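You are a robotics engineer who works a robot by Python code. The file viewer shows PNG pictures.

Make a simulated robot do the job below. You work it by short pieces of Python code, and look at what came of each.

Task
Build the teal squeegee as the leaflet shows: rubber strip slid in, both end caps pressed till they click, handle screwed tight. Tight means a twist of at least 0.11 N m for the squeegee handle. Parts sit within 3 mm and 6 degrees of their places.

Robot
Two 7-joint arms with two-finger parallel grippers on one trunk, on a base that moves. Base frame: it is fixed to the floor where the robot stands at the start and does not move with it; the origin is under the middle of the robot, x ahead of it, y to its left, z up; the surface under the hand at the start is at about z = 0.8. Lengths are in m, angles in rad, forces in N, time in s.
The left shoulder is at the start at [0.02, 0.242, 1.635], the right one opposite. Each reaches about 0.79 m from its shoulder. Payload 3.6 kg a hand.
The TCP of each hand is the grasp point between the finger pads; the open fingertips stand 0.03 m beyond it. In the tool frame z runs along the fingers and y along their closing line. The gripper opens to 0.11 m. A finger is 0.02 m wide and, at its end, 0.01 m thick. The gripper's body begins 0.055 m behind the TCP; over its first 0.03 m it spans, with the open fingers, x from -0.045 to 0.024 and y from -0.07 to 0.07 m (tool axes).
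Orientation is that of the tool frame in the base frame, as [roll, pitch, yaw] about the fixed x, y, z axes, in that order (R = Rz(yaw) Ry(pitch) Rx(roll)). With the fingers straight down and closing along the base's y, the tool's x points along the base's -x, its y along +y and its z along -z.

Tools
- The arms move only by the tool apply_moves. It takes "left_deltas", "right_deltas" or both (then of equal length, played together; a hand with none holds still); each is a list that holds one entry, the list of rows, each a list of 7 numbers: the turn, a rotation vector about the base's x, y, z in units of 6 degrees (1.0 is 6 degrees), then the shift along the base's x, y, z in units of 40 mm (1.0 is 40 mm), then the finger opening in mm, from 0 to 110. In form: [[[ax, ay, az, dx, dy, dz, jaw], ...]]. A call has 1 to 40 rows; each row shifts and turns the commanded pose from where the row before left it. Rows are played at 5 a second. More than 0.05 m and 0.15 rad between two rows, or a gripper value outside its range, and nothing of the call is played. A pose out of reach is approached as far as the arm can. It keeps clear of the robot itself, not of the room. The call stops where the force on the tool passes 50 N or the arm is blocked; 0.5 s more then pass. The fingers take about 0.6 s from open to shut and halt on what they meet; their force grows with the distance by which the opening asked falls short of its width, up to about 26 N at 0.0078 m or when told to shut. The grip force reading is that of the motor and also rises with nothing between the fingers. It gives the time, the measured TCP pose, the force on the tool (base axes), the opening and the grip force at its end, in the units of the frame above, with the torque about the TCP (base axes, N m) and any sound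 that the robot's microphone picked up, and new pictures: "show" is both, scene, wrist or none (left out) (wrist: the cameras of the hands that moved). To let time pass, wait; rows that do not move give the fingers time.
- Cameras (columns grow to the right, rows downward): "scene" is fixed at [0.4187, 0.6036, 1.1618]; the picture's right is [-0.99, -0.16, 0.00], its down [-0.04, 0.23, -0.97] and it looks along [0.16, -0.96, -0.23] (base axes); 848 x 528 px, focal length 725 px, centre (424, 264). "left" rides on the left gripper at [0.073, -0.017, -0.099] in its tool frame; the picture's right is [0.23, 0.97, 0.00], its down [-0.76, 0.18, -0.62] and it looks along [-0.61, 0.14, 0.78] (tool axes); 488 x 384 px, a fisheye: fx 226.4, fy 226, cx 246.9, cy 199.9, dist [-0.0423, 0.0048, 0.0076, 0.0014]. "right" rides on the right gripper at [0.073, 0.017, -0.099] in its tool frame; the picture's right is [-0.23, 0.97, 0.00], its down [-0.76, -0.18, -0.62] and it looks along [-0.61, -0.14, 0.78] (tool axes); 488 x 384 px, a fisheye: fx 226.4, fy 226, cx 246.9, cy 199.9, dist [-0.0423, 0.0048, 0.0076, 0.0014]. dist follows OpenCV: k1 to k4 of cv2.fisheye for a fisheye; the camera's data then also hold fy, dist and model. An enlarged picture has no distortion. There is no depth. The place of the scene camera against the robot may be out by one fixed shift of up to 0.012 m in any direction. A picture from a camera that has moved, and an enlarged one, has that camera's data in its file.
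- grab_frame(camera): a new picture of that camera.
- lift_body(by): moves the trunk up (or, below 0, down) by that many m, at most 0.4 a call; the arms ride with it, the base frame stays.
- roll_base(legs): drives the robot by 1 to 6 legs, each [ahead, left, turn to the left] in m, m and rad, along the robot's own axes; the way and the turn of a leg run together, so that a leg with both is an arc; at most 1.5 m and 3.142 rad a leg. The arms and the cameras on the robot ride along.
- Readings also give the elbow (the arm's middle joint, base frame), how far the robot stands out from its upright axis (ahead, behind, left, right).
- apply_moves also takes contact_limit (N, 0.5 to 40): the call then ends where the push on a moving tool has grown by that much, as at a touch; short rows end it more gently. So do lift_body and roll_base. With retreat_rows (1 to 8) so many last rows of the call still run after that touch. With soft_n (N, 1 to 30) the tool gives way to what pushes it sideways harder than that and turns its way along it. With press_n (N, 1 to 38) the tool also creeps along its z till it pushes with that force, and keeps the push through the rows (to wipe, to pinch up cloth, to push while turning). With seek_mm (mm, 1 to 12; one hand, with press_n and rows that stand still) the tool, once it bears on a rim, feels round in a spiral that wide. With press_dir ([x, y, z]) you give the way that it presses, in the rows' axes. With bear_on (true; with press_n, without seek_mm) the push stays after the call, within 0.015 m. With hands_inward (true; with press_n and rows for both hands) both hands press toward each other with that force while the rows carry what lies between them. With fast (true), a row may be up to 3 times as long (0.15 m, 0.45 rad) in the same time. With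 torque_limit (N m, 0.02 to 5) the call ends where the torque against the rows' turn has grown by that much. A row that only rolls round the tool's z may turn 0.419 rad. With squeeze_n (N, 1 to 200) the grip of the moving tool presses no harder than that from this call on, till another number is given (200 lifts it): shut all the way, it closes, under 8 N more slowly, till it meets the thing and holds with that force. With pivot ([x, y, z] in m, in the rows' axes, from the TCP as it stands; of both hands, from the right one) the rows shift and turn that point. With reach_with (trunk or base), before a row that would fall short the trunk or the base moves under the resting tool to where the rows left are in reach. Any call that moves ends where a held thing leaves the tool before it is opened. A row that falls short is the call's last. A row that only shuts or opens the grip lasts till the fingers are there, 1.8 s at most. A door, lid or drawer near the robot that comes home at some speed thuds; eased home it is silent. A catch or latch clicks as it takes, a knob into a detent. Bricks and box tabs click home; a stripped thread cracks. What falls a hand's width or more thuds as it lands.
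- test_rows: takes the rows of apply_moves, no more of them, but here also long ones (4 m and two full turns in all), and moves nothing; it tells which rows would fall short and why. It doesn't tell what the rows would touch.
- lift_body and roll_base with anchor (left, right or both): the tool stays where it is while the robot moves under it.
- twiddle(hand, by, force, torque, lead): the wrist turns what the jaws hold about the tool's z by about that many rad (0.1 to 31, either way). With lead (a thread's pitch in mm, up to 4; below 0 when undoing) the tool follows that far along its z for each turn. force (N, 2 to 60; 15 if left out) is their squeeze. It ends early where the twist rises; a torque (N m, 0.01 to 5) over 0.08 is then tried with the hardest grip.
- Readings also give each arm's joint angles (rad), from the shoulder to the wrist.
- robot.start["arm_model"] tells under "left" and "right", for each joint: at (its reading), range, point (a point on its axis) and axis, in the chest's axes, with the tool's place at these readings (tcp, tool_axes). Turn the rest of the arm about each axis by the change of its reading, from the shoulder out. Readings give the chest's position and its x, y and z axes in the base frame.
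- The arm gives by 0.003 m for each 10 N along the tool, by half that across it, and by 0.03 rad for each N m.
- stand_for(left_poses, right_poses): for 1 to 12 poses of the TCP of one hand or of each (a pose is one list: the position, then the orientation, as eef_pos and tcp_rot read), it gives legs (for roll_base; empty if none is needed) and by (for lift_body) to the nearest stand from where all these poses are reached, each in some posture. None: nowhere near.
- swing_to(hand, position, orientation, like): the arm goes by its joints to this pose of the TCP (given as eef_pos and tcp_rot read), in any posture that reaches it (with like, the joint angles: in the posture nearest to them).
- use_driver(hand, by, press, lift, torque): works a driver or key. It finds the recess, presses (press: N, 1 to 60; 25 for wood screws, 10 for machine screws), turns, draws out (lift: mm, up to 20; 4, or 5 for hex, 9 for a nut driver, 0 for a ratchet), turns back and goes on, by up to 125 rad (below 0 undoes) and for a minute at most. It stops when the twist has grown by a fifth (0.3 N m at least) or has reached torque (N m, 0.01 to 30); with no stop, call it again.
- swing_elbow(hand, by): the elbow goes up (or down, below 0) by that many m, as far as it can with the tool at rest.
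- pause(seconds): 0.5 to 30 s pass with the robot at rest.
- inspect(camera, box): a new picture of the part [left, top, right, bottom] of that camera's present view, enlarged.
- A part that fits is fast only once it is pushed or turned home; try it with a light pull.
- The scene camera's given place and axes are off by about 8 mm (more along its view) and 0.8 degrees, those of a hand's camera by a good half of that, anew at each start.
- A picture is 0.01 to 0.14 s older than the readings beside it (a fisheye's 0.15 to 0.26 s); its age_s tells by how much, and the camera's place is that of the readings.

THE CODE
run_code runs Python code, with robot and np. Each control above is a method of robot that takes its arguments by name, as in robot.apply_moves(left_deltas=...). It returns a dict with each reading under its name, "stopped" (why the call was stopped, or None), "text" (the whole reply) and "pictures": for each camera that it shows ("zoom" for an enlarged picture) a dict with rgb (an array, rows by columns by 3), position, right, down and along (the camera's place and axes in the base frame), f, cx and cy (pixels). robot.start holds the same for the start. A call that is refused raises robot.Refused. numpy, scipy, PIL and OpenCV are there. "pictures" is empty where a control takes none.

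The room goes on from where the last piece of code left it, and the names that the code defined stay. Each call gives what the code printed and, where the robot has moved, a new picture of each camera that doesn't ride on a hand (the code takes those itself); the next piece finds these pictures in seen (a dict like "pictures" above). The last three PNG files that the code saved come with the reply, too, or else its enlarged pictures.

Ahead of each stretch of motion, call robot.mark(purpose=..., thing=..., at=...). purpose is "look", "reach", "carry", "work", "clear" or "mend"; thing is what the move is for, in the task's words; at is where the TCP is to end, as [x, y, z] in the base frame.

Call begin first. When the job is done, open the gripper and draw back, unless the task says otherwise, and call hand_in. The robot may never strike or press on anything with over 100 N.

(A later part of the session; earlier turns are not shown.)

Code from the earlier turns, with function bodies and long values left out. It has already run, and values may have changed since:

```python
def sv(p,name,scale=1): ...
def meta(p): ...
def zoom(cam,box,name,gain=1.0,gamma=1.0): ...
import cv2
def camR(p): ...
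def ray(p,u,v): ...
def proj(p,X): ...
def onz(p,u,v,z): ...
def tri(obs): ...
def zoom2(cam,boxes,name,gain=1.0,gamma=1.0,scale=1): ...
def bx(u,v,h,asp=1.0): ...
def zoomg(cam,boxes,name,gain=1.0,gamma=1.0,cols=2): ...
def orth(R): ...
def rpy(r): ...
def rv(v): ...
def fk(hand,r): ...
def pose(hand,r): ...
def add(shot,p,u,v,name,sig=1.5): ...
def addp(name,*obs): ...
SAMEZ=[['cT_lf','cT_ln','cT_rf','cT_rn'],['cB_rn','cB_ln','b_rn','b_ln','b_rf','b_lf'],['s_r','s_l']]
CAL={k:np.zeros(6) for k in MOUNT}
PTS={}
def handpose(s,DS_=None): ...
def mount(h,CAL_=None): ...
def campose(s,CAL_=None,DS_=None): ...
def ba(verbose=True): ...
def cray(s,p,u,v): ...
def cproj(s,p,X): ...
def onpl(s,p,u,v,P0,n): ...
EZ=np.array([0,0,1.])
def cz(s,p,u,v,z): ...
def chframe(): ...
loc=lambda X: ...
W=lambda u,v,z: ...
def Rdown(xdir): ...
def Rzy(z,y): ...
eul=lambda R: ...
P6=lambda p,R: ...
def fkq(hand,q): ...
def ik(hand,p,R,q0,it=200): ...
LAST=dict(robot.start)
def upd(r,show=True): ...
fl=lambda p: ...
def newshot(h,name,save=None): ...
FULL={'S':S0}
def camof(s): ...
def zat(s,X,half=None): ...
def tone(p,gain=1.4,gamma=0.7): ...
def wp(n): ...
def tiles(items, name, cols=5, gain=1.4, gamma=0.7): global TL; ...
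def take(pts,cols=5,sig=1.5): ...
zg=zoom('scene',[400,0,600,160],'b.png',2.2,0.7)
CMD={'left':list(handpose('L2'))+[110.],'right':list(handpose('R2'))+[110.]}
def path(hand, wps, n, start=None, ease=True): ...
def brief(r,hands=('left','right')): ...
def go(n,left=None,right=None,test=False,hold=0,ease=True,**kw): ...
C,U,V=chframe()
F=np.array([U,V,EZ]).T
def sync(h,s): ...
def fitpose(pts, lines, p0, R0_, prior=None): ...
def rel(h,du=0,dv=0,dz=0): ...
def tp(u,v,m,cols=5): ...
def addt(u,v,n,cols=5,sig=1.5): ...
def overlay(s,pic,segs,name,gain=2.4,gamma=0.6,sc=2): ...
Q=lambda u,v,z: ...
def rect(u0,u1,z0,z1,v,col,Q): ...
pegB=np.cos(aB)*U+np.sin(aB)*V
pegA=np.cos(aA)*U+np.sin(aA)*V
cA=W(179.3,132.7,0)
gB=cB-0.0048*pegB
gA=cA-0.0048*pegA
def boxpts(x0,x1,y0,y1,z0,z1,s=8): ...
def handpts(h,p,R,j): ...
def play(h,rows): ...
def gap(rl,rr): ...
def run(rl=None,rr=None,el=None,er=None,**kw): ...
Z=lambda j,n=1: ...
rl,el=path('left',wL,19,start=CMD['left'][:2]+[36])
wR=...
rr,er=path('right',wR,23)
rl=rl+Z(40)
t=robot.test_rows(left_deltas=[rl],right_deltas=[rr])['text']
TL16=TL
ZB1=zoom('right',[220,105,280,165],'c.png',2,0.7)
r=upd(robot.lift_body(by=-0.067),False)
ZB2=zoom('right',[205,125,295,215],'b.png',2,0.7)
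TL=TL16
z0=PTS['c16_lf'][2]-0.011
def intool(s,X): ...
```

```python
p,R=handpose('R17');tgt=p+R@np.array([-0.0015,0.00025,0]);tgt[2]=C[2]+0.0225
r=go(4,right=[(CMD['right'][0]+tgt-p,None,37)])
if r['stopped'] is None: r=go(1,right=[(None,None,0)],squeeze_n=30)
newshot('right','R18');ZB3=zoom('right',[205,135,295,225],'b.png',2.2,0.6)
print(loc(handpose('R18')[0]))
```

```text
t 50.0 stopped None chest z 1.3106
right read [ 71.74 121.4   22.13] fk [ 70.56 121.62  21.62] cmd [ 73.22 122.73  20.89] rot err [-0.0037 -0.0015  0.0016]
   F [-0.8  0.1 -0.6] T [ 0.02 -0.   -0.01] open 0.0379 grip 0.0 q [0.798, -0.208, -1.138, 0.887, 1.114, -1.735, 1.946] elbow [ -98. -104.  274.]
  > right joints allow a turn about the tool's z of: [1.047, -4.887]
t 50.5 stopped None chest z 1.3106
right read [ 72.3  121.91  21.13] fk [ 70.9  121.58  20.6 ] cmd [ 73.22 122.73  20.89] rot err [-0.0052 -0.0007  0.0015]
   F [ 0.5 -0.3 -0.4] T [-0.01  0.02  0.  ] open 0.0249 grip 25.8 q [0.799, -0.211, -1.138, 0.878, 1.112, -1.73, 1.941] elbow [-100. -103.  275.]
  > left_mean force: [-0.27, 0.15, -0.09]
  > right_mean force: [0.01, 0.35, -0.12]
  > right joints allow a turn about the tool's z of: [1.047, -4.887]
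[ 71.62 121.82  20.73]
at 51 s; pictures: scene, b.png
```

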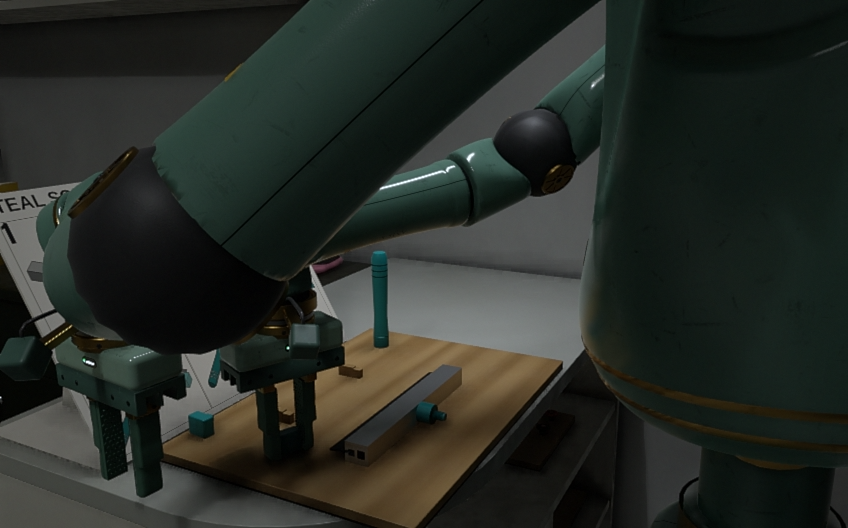

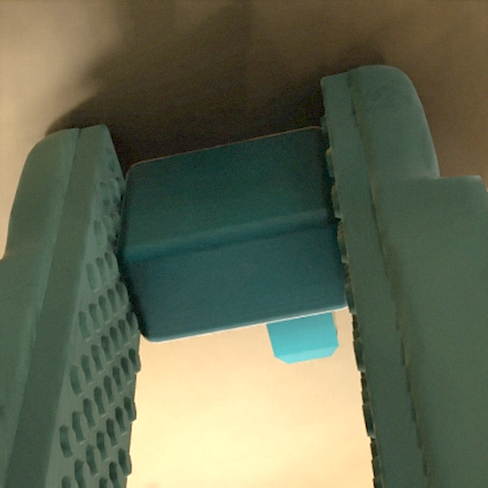

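```python
print('front edge',[intool('R18',cz('R18',ZB3,u,v,z0+0.0103)) for u,v in [(160,341),(340,308)]],'peg',[intool('R18',cz('R18',ZB3,u,v,z0+0.004)) for u,v in [(275,357),(339,346)]],[intool('R18',cz('R18',ZB3,u,v,z0+0.003)) for u,v in [(285,364),(332,355)]])
EL=(PTS['c16_lf']+PTS['c16_ln'])/2-0.011*EZ;ER=(PTS['c16_rf']+PTS['c16_rn'])/2-0.011*EZ
Vc=EL-ER;Vc[2]=0;Vc/=np.linalg.norm(Vc);Uc=np.cross(Vc,EZ)
pR=ER-0.032*Vc;pR[2]=C[2]+0.0228
wR=[(rel('right',0,-3,34),None,0),(W(45,0,66),Rdown(-U-0.55*V),0),(W(3,-132,56),Rdown(-Vc),0),(pR,Rdown(-Vc),0)]
rr,er=path('right',wR,23)
rl,el=path('left',[(gA+0.049*EZ-0.001*U-0.001*V,Rdown(-pegA),38)],14);rl=Z(40,9)+rl
print(gap(rl,rr),np.abs(np.array(rr)[:,2]).max()*0.1047)
t=robot.test_rows(left_deltas=[rl],right_deltas=[rr])['text'];print(t)
if t.startswith('every') and min(gap(rl,rr))>=15:
    robot.mark(purpose='carry',thing='end cap',at=fl(pR))
    r=run(rl,rr,el,er)
    newshot('right','R19');newshot('left','L19','l.png')
    ZB4=zoom('right',[205,145,295,235],'a.png',2.2,0.6);ZA1=zoom('left',[195,130,285,220],'b.png',2.2,0.6)
```

```text
front edge [array([-10.02, -10.91,  11.11]), array([-10.01,  10.52,  11.02])] peg [array([-20.28,   1.04,  17.4 ]), array([-20.34,   9.18,  17.37])] [array([-22.45,   1.94,  18.4 ]), array([-22.34,   8.03,  18.38])]
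[30, 32, 35, 42, 53, 66, 80, 98, 117, 134, 149, 163, 174, 186, 199, 212, 219, 220, 217, 214, 211, 210, 209] 0.1277644999213197
every row is in reach
t 55.7 stopped None chest z 1.3123
left read [179.56 138.14  47.93] fk [179.83 136.98  48.77] cmd [178.93 136.46  49.  ] rot err [0.001  0.0016 0.0018]
   F [ 0.6  0.  -0.3] T [-0.03  0.05  0.04] open 0.0389 grip 0.2 q [0.942, 0.059, -1.002, 0.826, 1.269, -1.712, -0.555] elbow [-60. 284. 303.]
right read [  -0.63 -139.01   22.63] fk [  -0.33 -139.97   23.79] cmd [   0.53 -139.66   22.8 ] rot err [0.0072 0.0033 0.0025]
   F [-0.6  0.8 -0.5] T [ 0.03 -0.01  0.03] open 0.0249 grip 26.3 q [0.606, 0.689, -1.173, 1.805, 1.3, -1.714, -0.038] elbow [-167. -370.  273.]
  > left joints allow a turn about the tool's z of: [2.443, -3.665]
  > right joints allow a turn about the tool's z of: [3.665, -2.967]
at 56 s; pictures: scene, l.png, a.png, b.png
```

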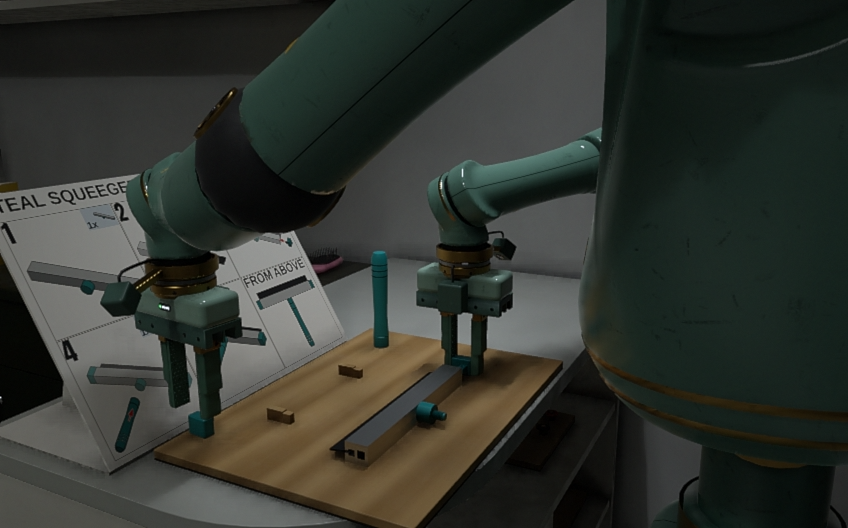

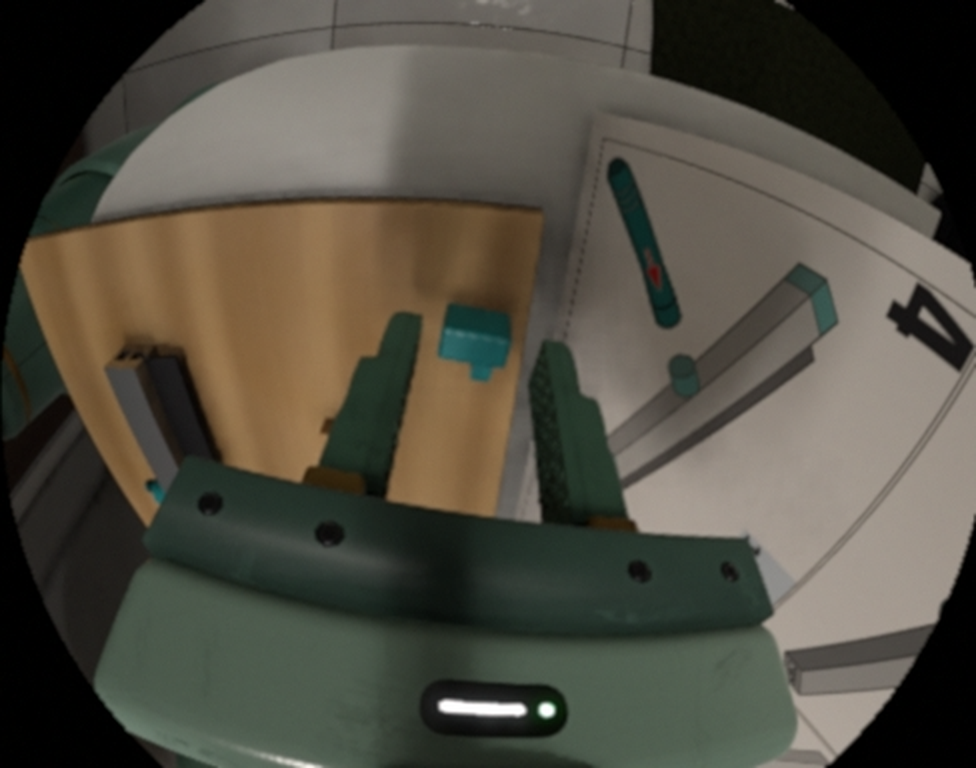

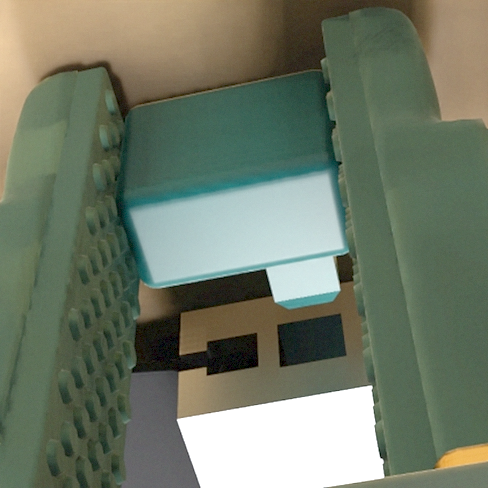

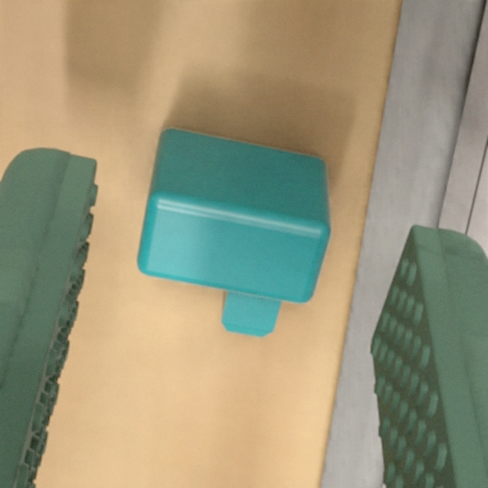

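```python
print('front edge',[intool('L19',cz('L19',ZA1,u,v,z0+0.0103)) for u,v in [(150,276),(300,303)]],'sides',[intool('L19',cz('L19',ZA1,u,v,z0+0.0095)) for u,v in [(147,205),(138,260),(329,240),(314,292)]])
print('back bottom',[intool('L19',cz('L19',ZA1,u,v,z0-0.0103)) for u,v in [(175,128),(315,156)]])
print('peg',[intool('L19',cz('L19',ZA1,u,v,z0+0.004)) for u,v in [(226,291),(221,323),(274,332),(282,302)]],[intool('L19',cz('L19',ZA1,u,v,z0+0.003)) for u,v in [(227,330),(264,337)]])
print('cA in tool',intool('L19',cA))
def cfull(s,u,v,z):
    p=FULL[s];K=np.array([[p['f'],0,p['cx']],[0,p['fy'],p['cy']],[0,0,1]]);q=cv2.fisheye.undistortPoints(np.array([[[u/2,v/2]]],float),K,np.array(p['dist']))[0,0]
    o,R=campose(s);d=R@np.r_[q,1];return o+d*(z-o[2])/d[2]
print('table edge',[loc(cfull('L16',u,v,0.7995)) for u,v in [(270,335),(330,303),(400,287),(480,285),(600,297),(750,325),(850,350)]])
print('table edge',[loc(cfull('L19',u,v,0.7995)) for u,v in [(100,200),(160,120),(260,68),(400,45),(600,62)]])
zr=handpose('R16')[0][2]+0.055
print('rail',[intool('R16',cfull('R16',u,v,zr)) for u,v in [(200,512),(808,417)]])
p,R=handpose('R1');print('cam box',[intool('R1',onpl('S',zg,u,v,p+R@[0,0.02,0],R[:,1])) for u,v in [(557,151),(590,102),(523,56),(487,104)]])
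print('chest',loc(np.array(LAST['chest position'])),LAST['chest axes'])
def Rlean(p,lam):
    lam=np.radians(lam);z=-np.cos(lam)*EZ+np.sin(lam)*p;x=-np.cos(lam)*p-np.sin(lam)*EZ;return np.array([x,np.cross(z,x),z]).T
backA=cA-0.007*pegA;backA[2]=z0-0.011
for l0 in(-10,-15,-20):
    R0_=Rlean(pegA,l0);tip=backA+0.0126*pegA+0.0065*EZ
    go(6,left=[(tip-0.03*R0_[:,2],R0_,38)],test=True)
```

```text
front edge [array([-11.78, -11.09,  38.59]), array([-11.45,  10.63,  38.55])] sides [array([ -1.02, -13.3 ,  39.4 ]), array([-10.05, -13.15,  39.4 ]), array([-0.75, 12.18, 39.36]), array([-9.66, 12.28, 39.35])]
back bottom [array([  1.12, -11.25,  59.2 ]), array([ 1.39, 10.1 , 59.16])]
peg [array([-16.08,   0.48,  44.87]), array([-22.01,   0.9 ,  44.87]), array([-21.82,   9.14,  44.85]), array([-16.11,   9.07,  44.85])] [array([-23.81,   2.16,  45.86]), array([-23.82,   8.  ,  45.85])]
cA in tool [-5.19 -0.02 48.28]
table edge [array([ -9.9 , 200.6 , -23.27]), array([ 36.49, 225.74, -23.27]), array([ 80.71, 238.46, -23.27]), array([126.83, 243.24, -23.27]), array([197.28, 243.99, -23.27]), array([307.58, 242.08, -23.27]), array([420.41, 239.99, -23.27])]
table edge [array([-16.58, 191.12, -23.27]), array([ 32.6 , 223.1 , -23.27]), array([ 85.67, 236.72, -23.27]), array([141.59, 240.8 , -23.27]), array([212.84, 241.48, -23.27])]
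rail [array([ 22.14, -54.93, -54.89]), array([ 22.44,  54.31, -55.32])]
cam box [array([ 87.79,  20.  , -96.75]), array([  99.39,   20.  , -112.97]), array([  74.17,   20.  , -129.54]), array([  61.05,   20.  , -113.74])]
chest [-330.92   48.02  489.53] [[0.9434, -0.3262, -0.0591], [0.3268, 0.9451, -0.0001], [0.0559, -0.0193, 0.9983]]
every row is in reach
every row is in reach
left hand would fall short: row 6 (row 6: the arm is stretched; short by 0.004 m and 0.035 rad; the last pose is in reach with the trunk moved by -0.1 m; with reach_with the robot looks for a place from which the rows are in reach)
at 56 s; pictures: scene
```

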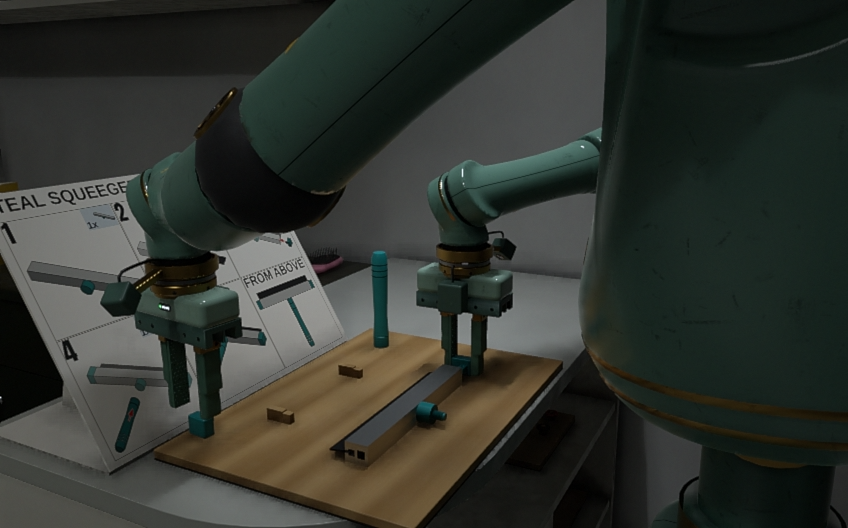

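```python
p,R=handpose('L19');print(loc(p));tgt=p+R@np.array([-0.0002,-0.0004,0]);tgt[2]=C[2]+0.022
robot.mark(purpose='reach',thing='end cap',at=fl(tgt))
r=go(4,left=[(CMD['left'][0]+tgt-p,rv(0.01*EZ)@CMD['left'][1],36)])
if r['stopped'] is None: r=go(1,left=[(None,None,0)],squeeze_n=30)
newshot('left','L20');ZA2=zoom('left',[195,140,285,230],'b.png',2.2,0.6)
print(loc(handpose('L20')[0]))
```

```text
[180.08 137.81  48.29]
t 57.0 stopped None chest z 1.3123
left read [179.05 138.39  21.93] fk [180.01 137.1   23.17] cmd [178.5  136.31  22.71] rot err [ 0.0023  0.0013 -0.0003]
   F [-0.7 -0.  -0.2] T [-0.02 -0.04 -0.02] open 0.0364 grip 0.1 q [0.941, 0.01, -1.014, 0.686, 1.216, -1.592, -0.646] elbow [-60. 272. 305.]
  > left joints allow a turn about the tool's z of: [2.269, -3.84]
t 57.5 stopped None chest z 1.3123
left read [179.3  138.26  22.33] fk [180.47 136.9   23.61] cmd [178.5  136.31  22.71] rot err [0.0019 0.0018 0.0096]
   F [-0.3 -0.2  1. ] T [ 0.05 -0.02  0.02] open 0.0249 grip 25.8 q [0.942, 0.009, -1.012, 0.684, 1.216, -1.592, -0.637] elbow [-63. 269. 301.]
  > left_mean force: [-0.06, 0.15, 0.02]
  > right_mean force: [-0.05, 0.4, 0.11]
  > left joints allow a turn about the tool's z of: [2.269, -3.84]
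[180.15 137.83  22.89]
at 58 s; pictures: scene, b.png
```

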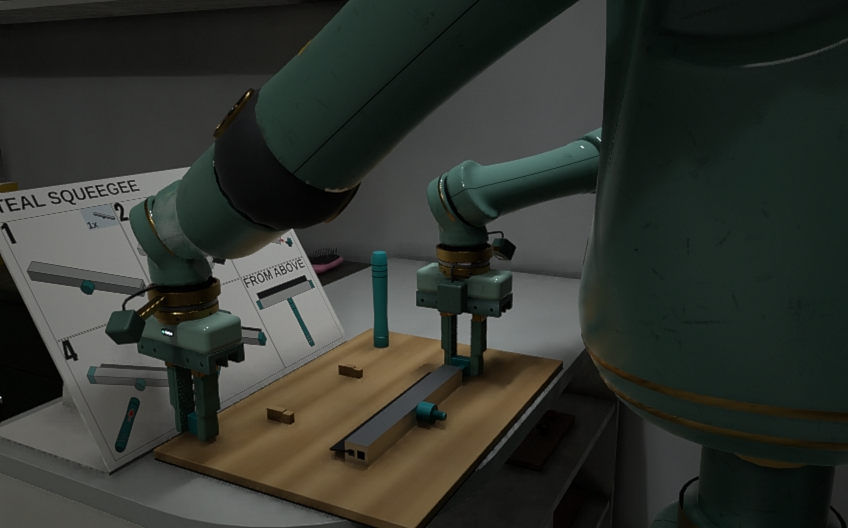

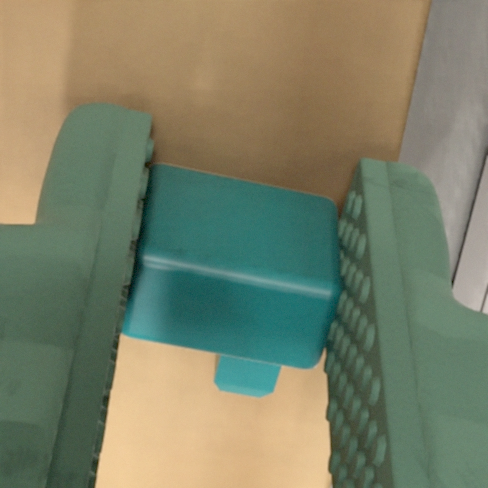

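```python
print('A front',[intool('L20',cz('L20',ZA2,u,v,z0+0.0103)) for u,v in [(135,338),(305,368)]],'peg',[intool('L20',cz('L20',ZA2,u,v,z0+0.004)) for u,v in [(214,381),(274,391)]],[intool('L20',cz('L20',ZA2,u,v,z0+0.003)) for u,v in [(219,390),(262,397)]])
pts=[('R19',ZB4,u,v,m) for u,v,m in [(277,324,(-0.8,0,-4.4)),(341,312,(-9.6,0,-4.4)),(346,355,(-9.6,0,4.4)),(280,367,(-0.8,0,4.4)),(257,333,(2.25,0,-3.5)),(258,368,(2.25,0,3.5)),(207,375,(9.25,0,3.5)),(178,419,(13,0,11)),(181,313,(13,0,-11))]]
Fc=np.array([Uc,Vc,EZ]).T
pe,Re=fitpose(pts,[('R19',ZB4,368,386,(0,0,11),(1,0,11),0),('R19',ZB4,201,487,(13,0,11),(13,1,11),0)],ER,Fc,prior=[0,0,300,100,100,30])
print(loc(pe),loc(ER),'socket in tool',intool('R19',pe+Re@[-0.0052,0,0]),loc(handpose('R19')[0]))
off=CMD['left'][0]-handpose('L20')[0];print(F.T@off)
pL=EL+0.011*Vc-0.0262*Uc;pL[2]=C[2]+0.0245
robot.mark(purpose='reach',thing='squeegee channel',at=fl(pL))
Rl=Rdown(Vc)
r=go(11,left=[(rel('left',-8,1,22),None,0),(pL+0.022*V+0.02*U+0.016*EZ+off,Rl,0),(pL+0.014*V+off,Rl,0),(pL+off+0.0008*V,Rl,0)])
newshot('left','L21');ZA3=zoom('left',[195,140,325,250],'b.png',2.2,0.6)
ZS21=zoom('scene',[305,405,415,474],'a.png',2.5,0.6);ZS21b=zoom('scene',[420,340,500,390],'c.png',2.5,0.6)
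```

```text
A front [array([-12.2 , -10.47,  13.19]), array([-12.14,  11.1 ,  13.15])] peg [array([-22.37,   1.15,  19.45]), array([-22.28,   9.39,  19.44])] [array([-24.68,   2.25,  20.45]), array([-24.59,   8.23,  20.44])]
fit rms 0.072 max 0.217
[   0.84 -107.56   -0.2 ] [   0.42 -107.66   -0.52] socket in tool [-32.67   3.62  23.89] [  -0.48 -140.4    23.44]
[-0.0017 -0.0015 -0.0002]
t 60.2 stopped None chest z 1.3123
left read [-26.93 123.32  24.63] fk [-26.35 122.83  25.57] cmd [-28.21 122.12  24.33] rot err [ 0.0038 -0.0029  0.0007]
   F [-0.3 -0.7  0.1] T [0.   0.02 0.01] open 0.0249 grip 25.9 q [0.517, 0.358, -1.134, 1.754, 1.218, -1.995, 0.209] elbow [-171.  377.  223.]
  > left joints allow a turn about the tool's z of: [3.316, -3.142]
at 60 s; pictures: scene, b.png, a.png, c.png
```

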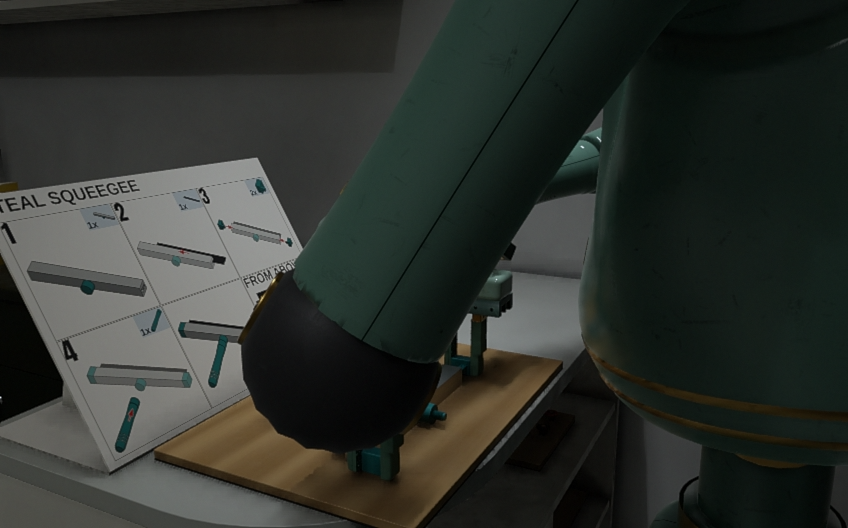

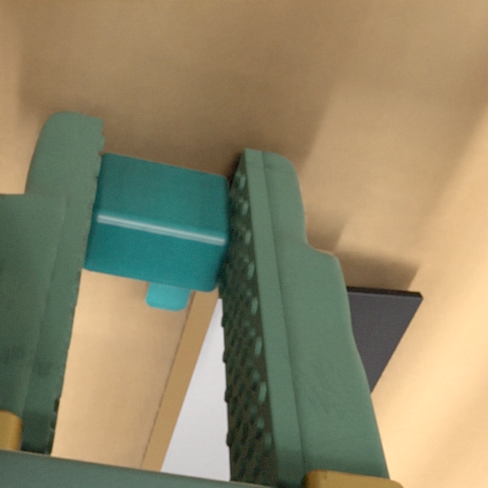

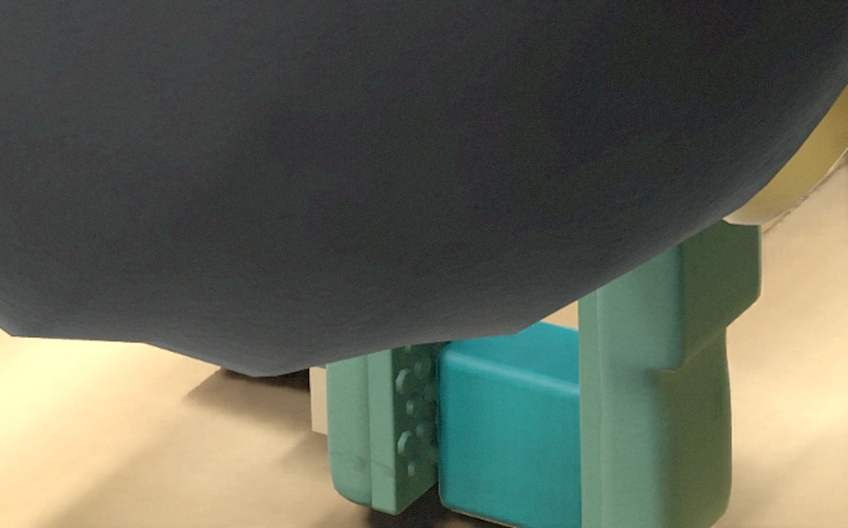

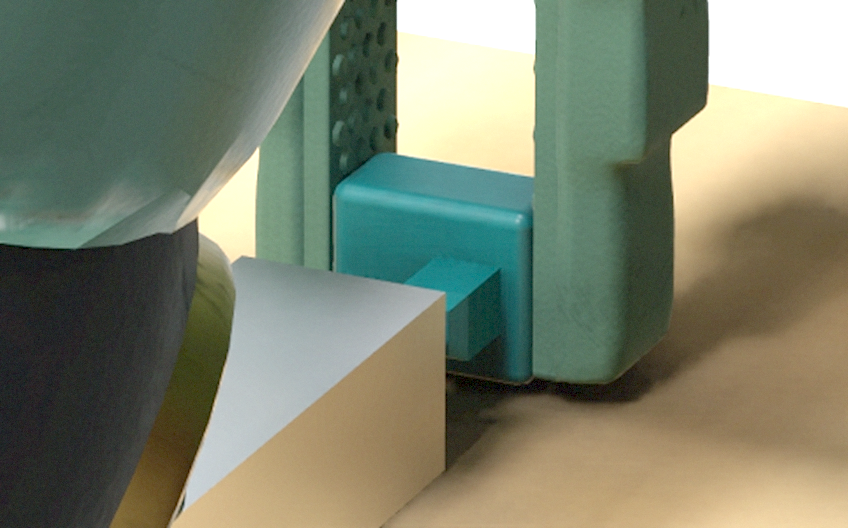

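```python
robot.mark(purpose='work',thing='end cap',at=fl(rel('right',1.4,23,-2.2)))
r=go(12,right=[(rel('right',1.4,5,-2.2),None,0),(rel('right',1.4,24,-2.2),None,0)],ease=False,contact_limit=4)
brief(r,['left'])
newshot('right','R22');ZB5=zoom('right',[205,145,295,235],'a.png',2.0,0.6);ZS22=zoom('scene',[420,340,500,390],'c.png',2.5,0.6)
```

```text
t 62.9 stopped None chest z 1.3123
right read [   0.33 -118.43   20.83] fk [   0.33 -118.42   21.24] cmd [   1.93 -115.66   20.6 ] rot err [0.0042 0.0034 0.0008]
   F [ 0.1 -1.8  1.8] T [-0.05 -0.01  0.01] open 0.0249 grip 25.9 q [0.618, 0.627, -1.192, 1.778, 1.292, -1.745, 0.007] elbow [-160. -351.  267.]
  > right joints allow a turn about the tool's z of: [3.491, -3.142]
t 62.9 stopped None chest z 1.3123
left read [-28.09 124.51  23.63] fk [-26.02 123.15  25.13] cmd [-28.21 122.12  24.33] rot err [ 0.0046 -0.0043  0.0013]
   F [-0.8  1.5  0. ] T [0.05 0.01 0.04] open 0.0249 grip 25.5 q [0.517, 0.358, -1.134, 1.752, 1.216, -1.993, 0.206] elbow [-171.  377.  223.]
  > right joints allow a turn about the tool's z of: [3.491, -3.142]
at 63 s; pictures: scene, a.png, c.png
```

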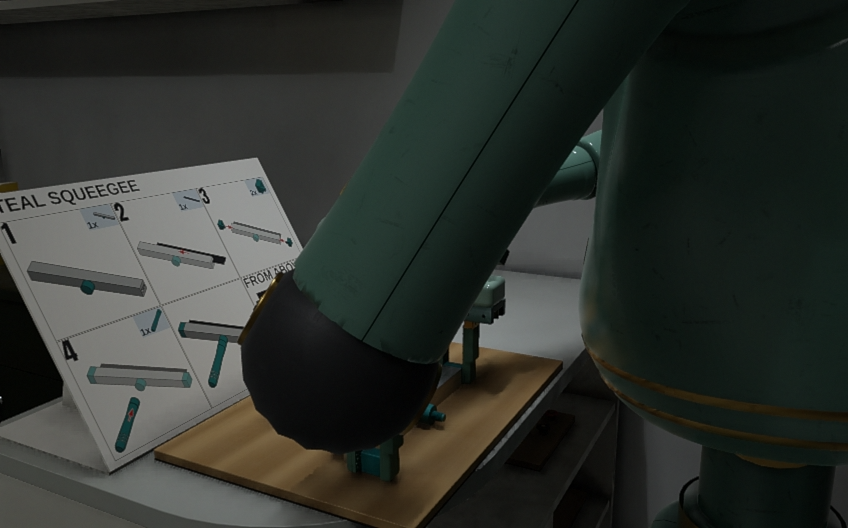

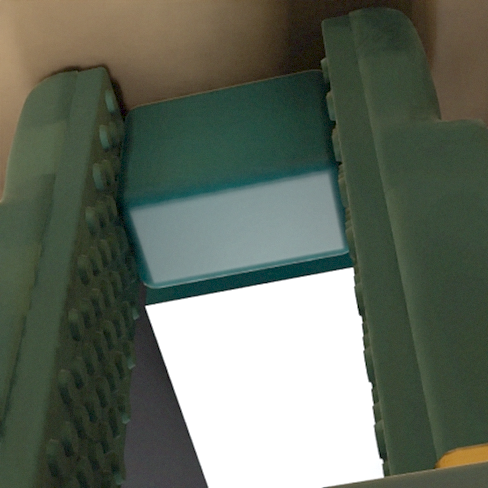

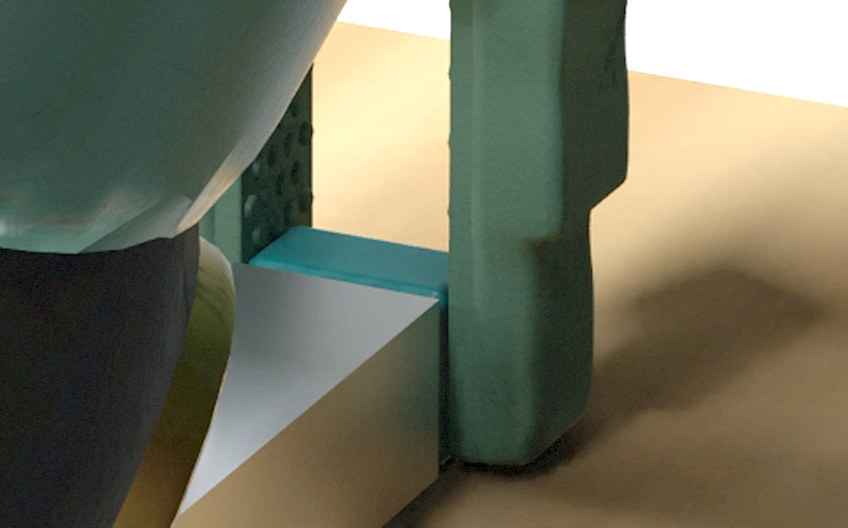

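```python
r=go(9,right=[(rel('right',0,10,0.3),None,0)],ease=False,contact_limit=18)
brief(r,['left'])
newshot('right','R23');ZB6=zoom('right',[205,145,295,235],'a.png',1.5,0.6);ZS23=zoom('scene',[420,340,500,390],'c.png',2.5,0.6)
newshot('left','L23');ZA4=zoom('left',[195,140,325,250],'b.png',2.2,0.6)
```

```text
t 65.0 stopped None chest z 1.3123
right read [   2.46 -110.91   20.13] fk [   2.17 -113.15   21.07] cmd [   1.93 -105.66   20.9 ] rot err [-0.0066  0.0021  0.0032]
   F [ -0.2 -13.5   3. ] T [-0.09  0.03  0.11] open 0.0249 grip 26.3 q [0.625, 0.606, -1.197, 1.765, 1.292, -1.763, 0.019] elbow [-152. -348.  266.]
  > right joints allow a turn about the tool's z of: [3.491, -3.142]
  > heard: snap
t 65.0 stopped None chest z 1.3123
left read [-28.11 128.21  25.23] fk [-26.26 127.01  24.56] cmd [-28.21 122.12  24.33] rot err [ 0.0097 -0.0024  0.0112]
   F [-0.8 12.1 -0.1] T [0.21 0.01 0.15] open 0.0249 grip 25.6 q [0.515, 0.365, -1.131, 1.754, 1.22, -1.998, 0.215] elbow [-170.  378.  223.]
  > right joints allow a turn about the tool's z of: [3.491, -3.142]
  > heard: snap
at 65 s; pictures: scene, a.png, c.png, b.png
```

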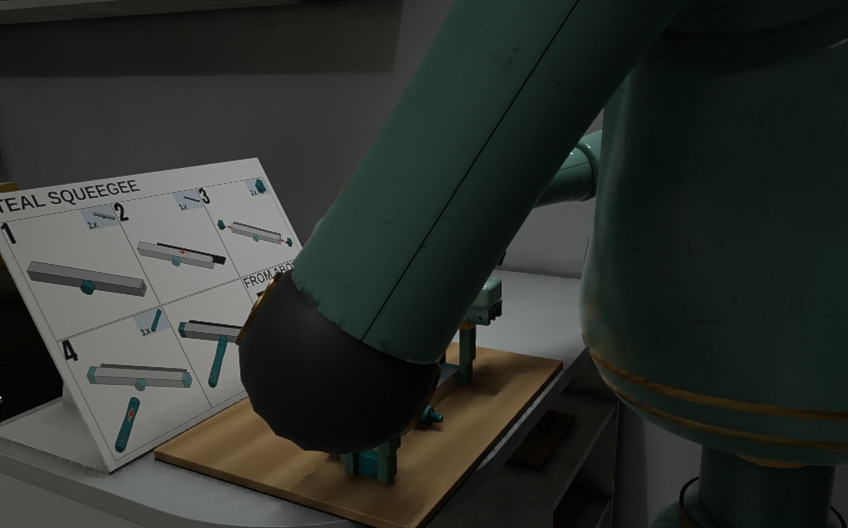

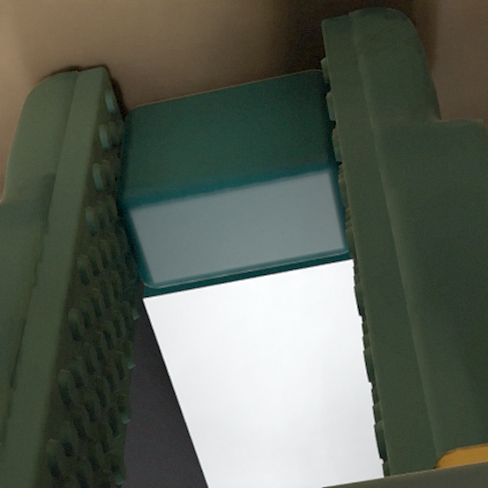

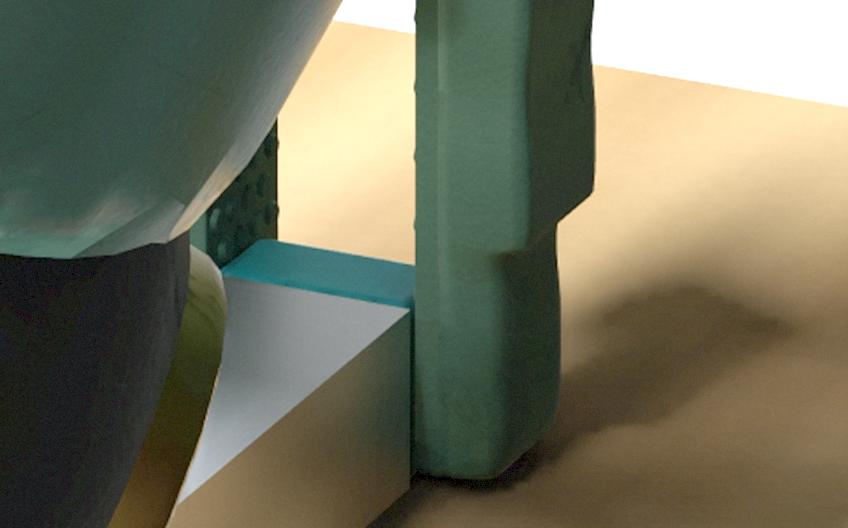

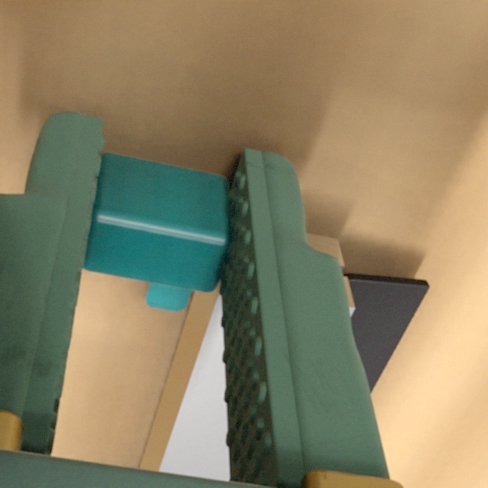

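```python
r=go(4,right=[(rel('right',0,-16,0.3),None,0)])
newshot('right','R24');ZB7=zoom('right',[205,145,295,235],'a.png',1.5,0.6)
newshot('left','L24');ZA5=zoom('left',[195,140,325,250],'b.png',2.2,0.6)
print(loc(handpose('R24')[0]))
```

```text
t 66.6 stopped None chest z 1.3123
right read [   1.12 -122.82   20.63] fk [   1.27 -123.87   21.51] cmd [   1.93 -121.66   21.2 ] rot err [0.     0.0031 0.0018]
   F [ 0.5  0.2 -1.9] T [-0.19 -0.01  0.01] open 0.0249 grip 25.8 q [0.618, 0.639, -1.189, 1.78, 1.295, -1.742, -0.002] elbow [-160. -353.  269.]
  > right joints allow a turn about the tool's z of: [3.491, -2.967]
[   1.03 -123.54   21.22]
at 67 s; pictures: scene, a.png, b.png
```

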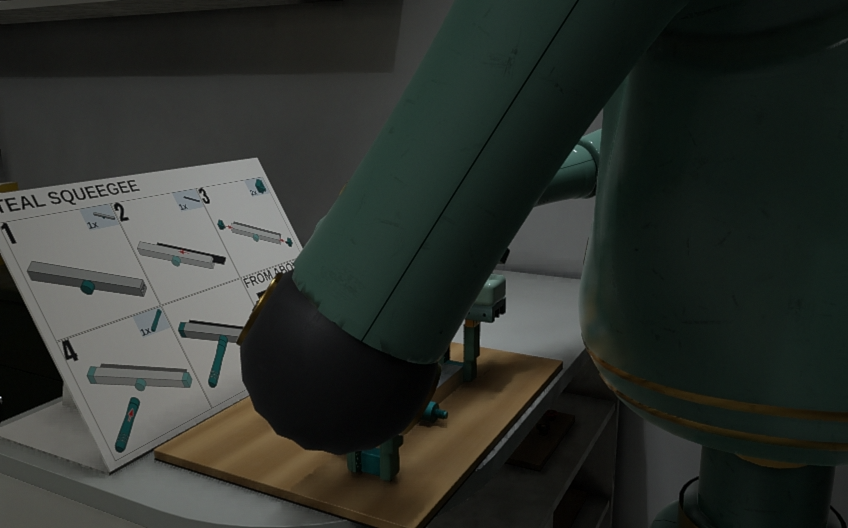

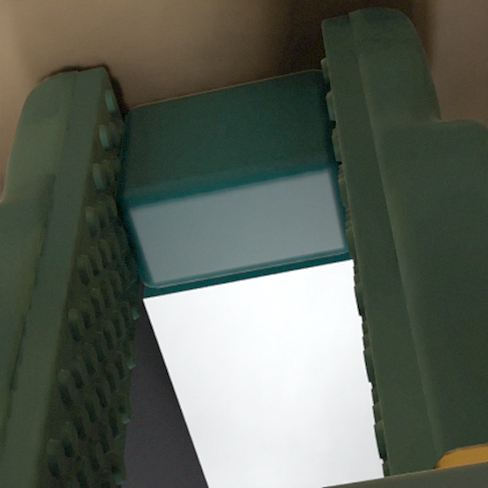

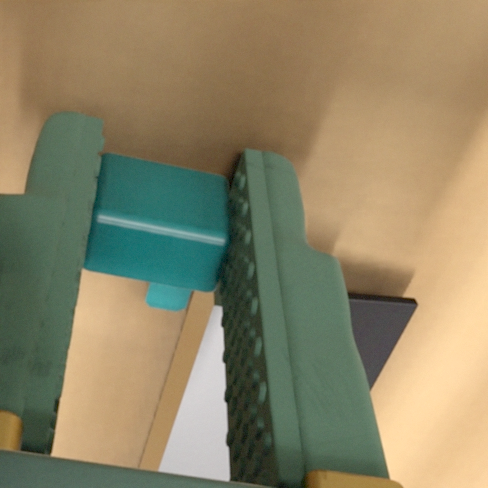

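```python
RL=lambda a,b: rv(-np.pi/2*a*U)@rv(np.pi*b*EZ)@Rdown(V)
wL=[(W(-26,140,50),RL(0,0.02),0),(W(-5,160,130),RL(0.2,0.25),0),(W(15,155,200),RL(0.45,0.5),0)]
wR=[(rel('right',0,1,28),None,36),(W(1,-80,60),None,36),(W(0.8,22.5,50),Rdown(-V),36)]
rl,el=path('left',wL,17)
rr,er=path('right',wR,16,start=CMD['right'][:2]+[36]);rr=Z(36)+rr
mx=lambda rows:(round(np.linalg.norm(np.array(rows)[:,:3],axis=1).max()*0.10472,3),round(np.linalg.norm(np.array(rows)[:,3:6],axis=1).max()*0.04,3))
print(gap(rl,rr),mx(rl),mx(rr))
# look ahead: the next stretch too
RR=lambda a: rv(np.pi/2*a*U)@Rdown(-V)
rl2,_=path('left',[(W(15,125,255),RL(0.75,0.75),0),(W(10,63,265),RL(1,1),0)],17,start=el)
rr2,_=path('right',[(W(5,20,150),RR(0.5),0),(W(10,7,142),RR(1),0)],17,start=er)
t=robot.test_rows(left_deltas=[rl+rl2],right_deltas=[rr+rr2])['text'];print(t)
if t.startswith('every') and min(gap(rl,rr))>=15:
    robot.mark(purpose='reach',thing='squeegee channel',at=fl(W(0,21,33)))
    r=run(rl,rr,el,er)
    newshot('right','R25','r.png');ZC1=zoom('right',[185,30,335,230],'a.png',1.2,0.7)
    ZS25=zoom('scene',[320,340,500,470],'b.png',2,0.7)
```

```text
[160, 168, 172, 174, 175, 168, 156, 146, 136, 123, 112, 102, 92, 80, 71, 64, 57] (np.float64(0.143), np.float64(0.014)) (np.float64(0.0), np.float64(0.016))
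every row is in reach
t 70.4 stopped None chest z 1.3115
left read [ 16.44 156.51 198.83] fk [ 15.64 157.25 199.88] cmd [ 15. 155. 200.] rot err [0.0048 0.0076 0.0017]
   F [-0.4 -0.8  0.2] T [-0.03  0.05  0.01] open 0.0249 grip 25.9 q [0.473, 0.648, -0.604, 2.059, 1.801, -1.686, 1.382] elbow [-187.  467.  260.]
right read [-1.23 21.39 50.13] fk [-1.98 21.8  51.5 ] cmd [ 0.8 22.5 50. ] rot err [ 0.0029 -0.0031  0.0041]
   F [-0.4  1.4  0.1] T [-0.01 -0.03  0.02] open 0.036 grip 0.0 q [0.728, 0.264, -1.283, 1.656, 1.354, -1.967, 0.311] elbow [-112. -248.  248.]
  > left joints allow a turn about the tool's z of: [4.538, -1.571]
  > right joints allow a turn about the tool's z of: [2.967, -3.316]
at 70 s; pictures: scene, r.png, a.png, b.png
```

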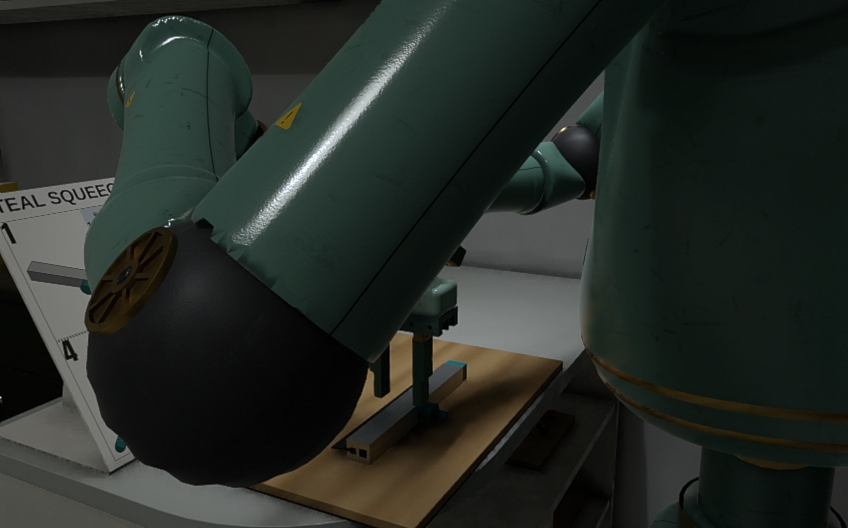

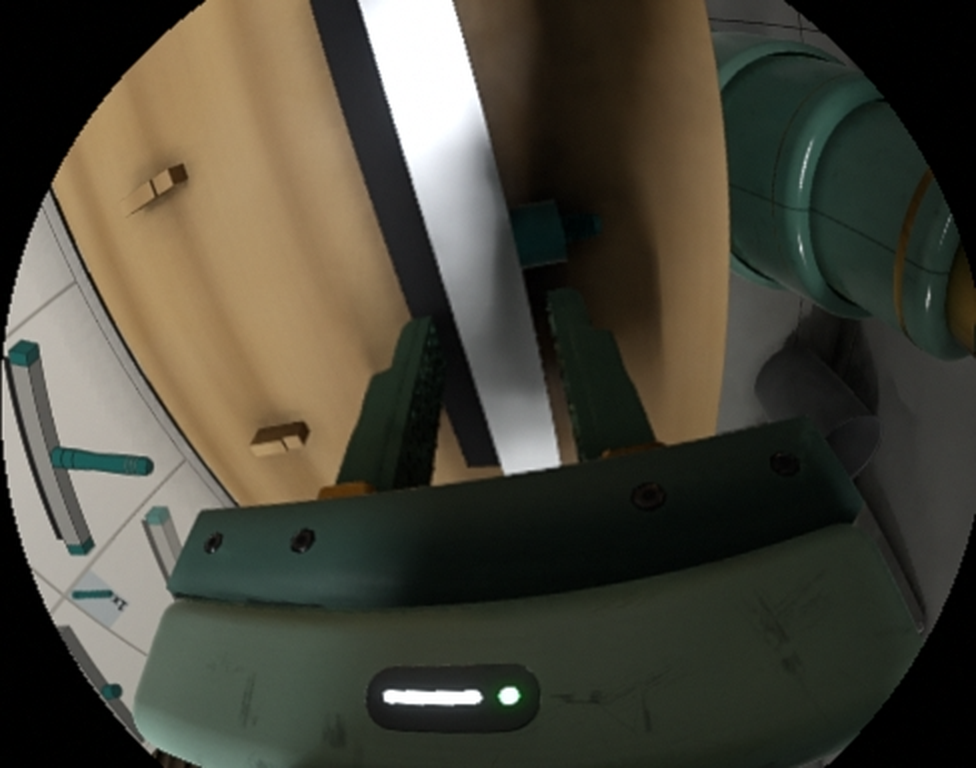

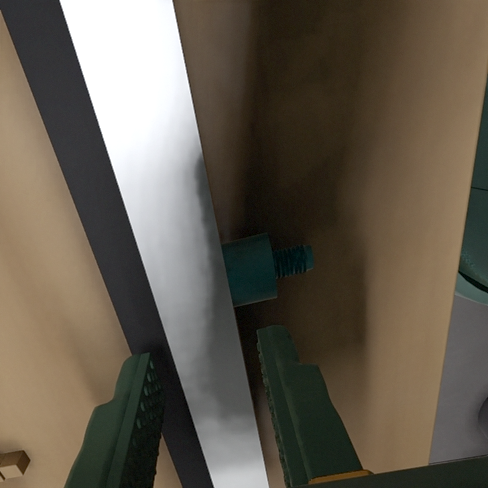

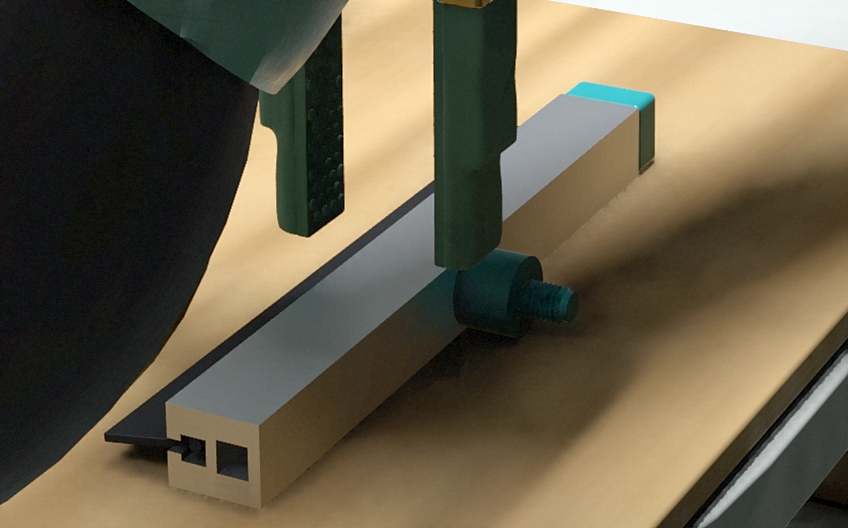

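```python
zt=z0+0.011
cs=[cz('S',ZS25,u,v,zt) for u,v in [(165,402),(259,425),(562,94),(640,109)]];print([loc(a) for a in cs])
print([intool('R25',cz('R25',ZC1,u,v,zt)) for u,v in [(59,0),(172,0),(213,487),(268,487)]],'stud',intool('R25',cz('R25',ZC1,314,258,z0)))
p,R=handpose('R25');print(loc(p),'finger corner',loc(onpl('S',ZS25,310,237,p+R@[-0.01,0,0],R[:,0])),loc(p+R@[-0.01,-0.018,0.03]))
EL=(cs[0]+cs[1])/2-0.011*EZ;ER=(cs[2]+cs[3])/2-0.011*EZ;Vc=(EL-ER)/np.linalg.norm(EL-ER);Uc=np.cross(Vc,EZ);Cc=(EL+ER)/2
print(loc(Cc),F.T@Vc,intool('R25',Cc))
tgt=Cc+0.024*Vc+0.0328*EZ
r=go(3,right=[(CMD['right'][0]+tgt-p,Rdown(-Vc),34)])
if r['stopped'] is None: r=go(1,right=[(None,None,0)],squeeze_n=30)
newshot('right','R26');ZC2=zoom('right',[185,30,335,230],'a.png',1.6,0.6)
ZS26=zoom('scene',[320,340,500,470],'b.png',2,0.7)
```

```text
[array([ 13.17, 108.19,  10.41]), array([-13.07, 107.84,  10.41]), array([  13.86, -111.68,   10.41]), array([ -12.4 , -111.24,   10.41])]
[array([ 97.4 , -14.19,  40.12]), array([91.46, 11.82, 40.06]), array([-71.14, -14.02,  40.8 ]), array([-77.09,  11.92,  40.74])] stud [21.56 42.68 51.24]
[-1.03 21.15 50.87] finger corner [17.96 31.37 20.91] [17.02 31.36 20.97]
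[ 0.39 -1.72 -0.59] [-0.0031  1.      0.    ] [23.09 -1.13 51.38]
t 71.4 stopped None chest z 1.3115
right read [ 1.66 22.83 31.73] fk [ 0.36 22.71 32.69] cmd [ 2.14 23.63 31.33] rot err [ 0.0031 -0.0008 -0.0004]
   F [-0.6  0.2  0. ] T [0.02 0.02 0.02] open 0.0325 grip 0.0 q [0.709, 0.248, -1.288, 1.59, 1.299, -1.899, 0.25] elbow [-121. -240.  246.]
  > right joints allow a turn about the tool's z of: [3.142, -3.316]
t 71.9 stopped None chest z 1.3116
right read [ 1.31 22.92 31.93] fk [-0.54 23.42 32.88] cmd [ 2.14 23.63 31.33] rot err [ 0.0038 -0.0022  0.0006]
   F [0.9 0.8 0.4] T [ 0.03 -0.05 -0.02] open 0.0256 grip 25.7 q [0.707, 0.248, -1.288, 1.593, 1.297, -1.899, 0.25] elbow [-117. -243.  246.]
  > left_mean force: [-0.1, -0.07, -0.01]
  > right_mean force: [0.43, -0.13, 1.05]
  > right joints allow a turn about the tool's z of: [3.142, -3.316]
at 72 s; pictures: scene, a.png, b.png
```

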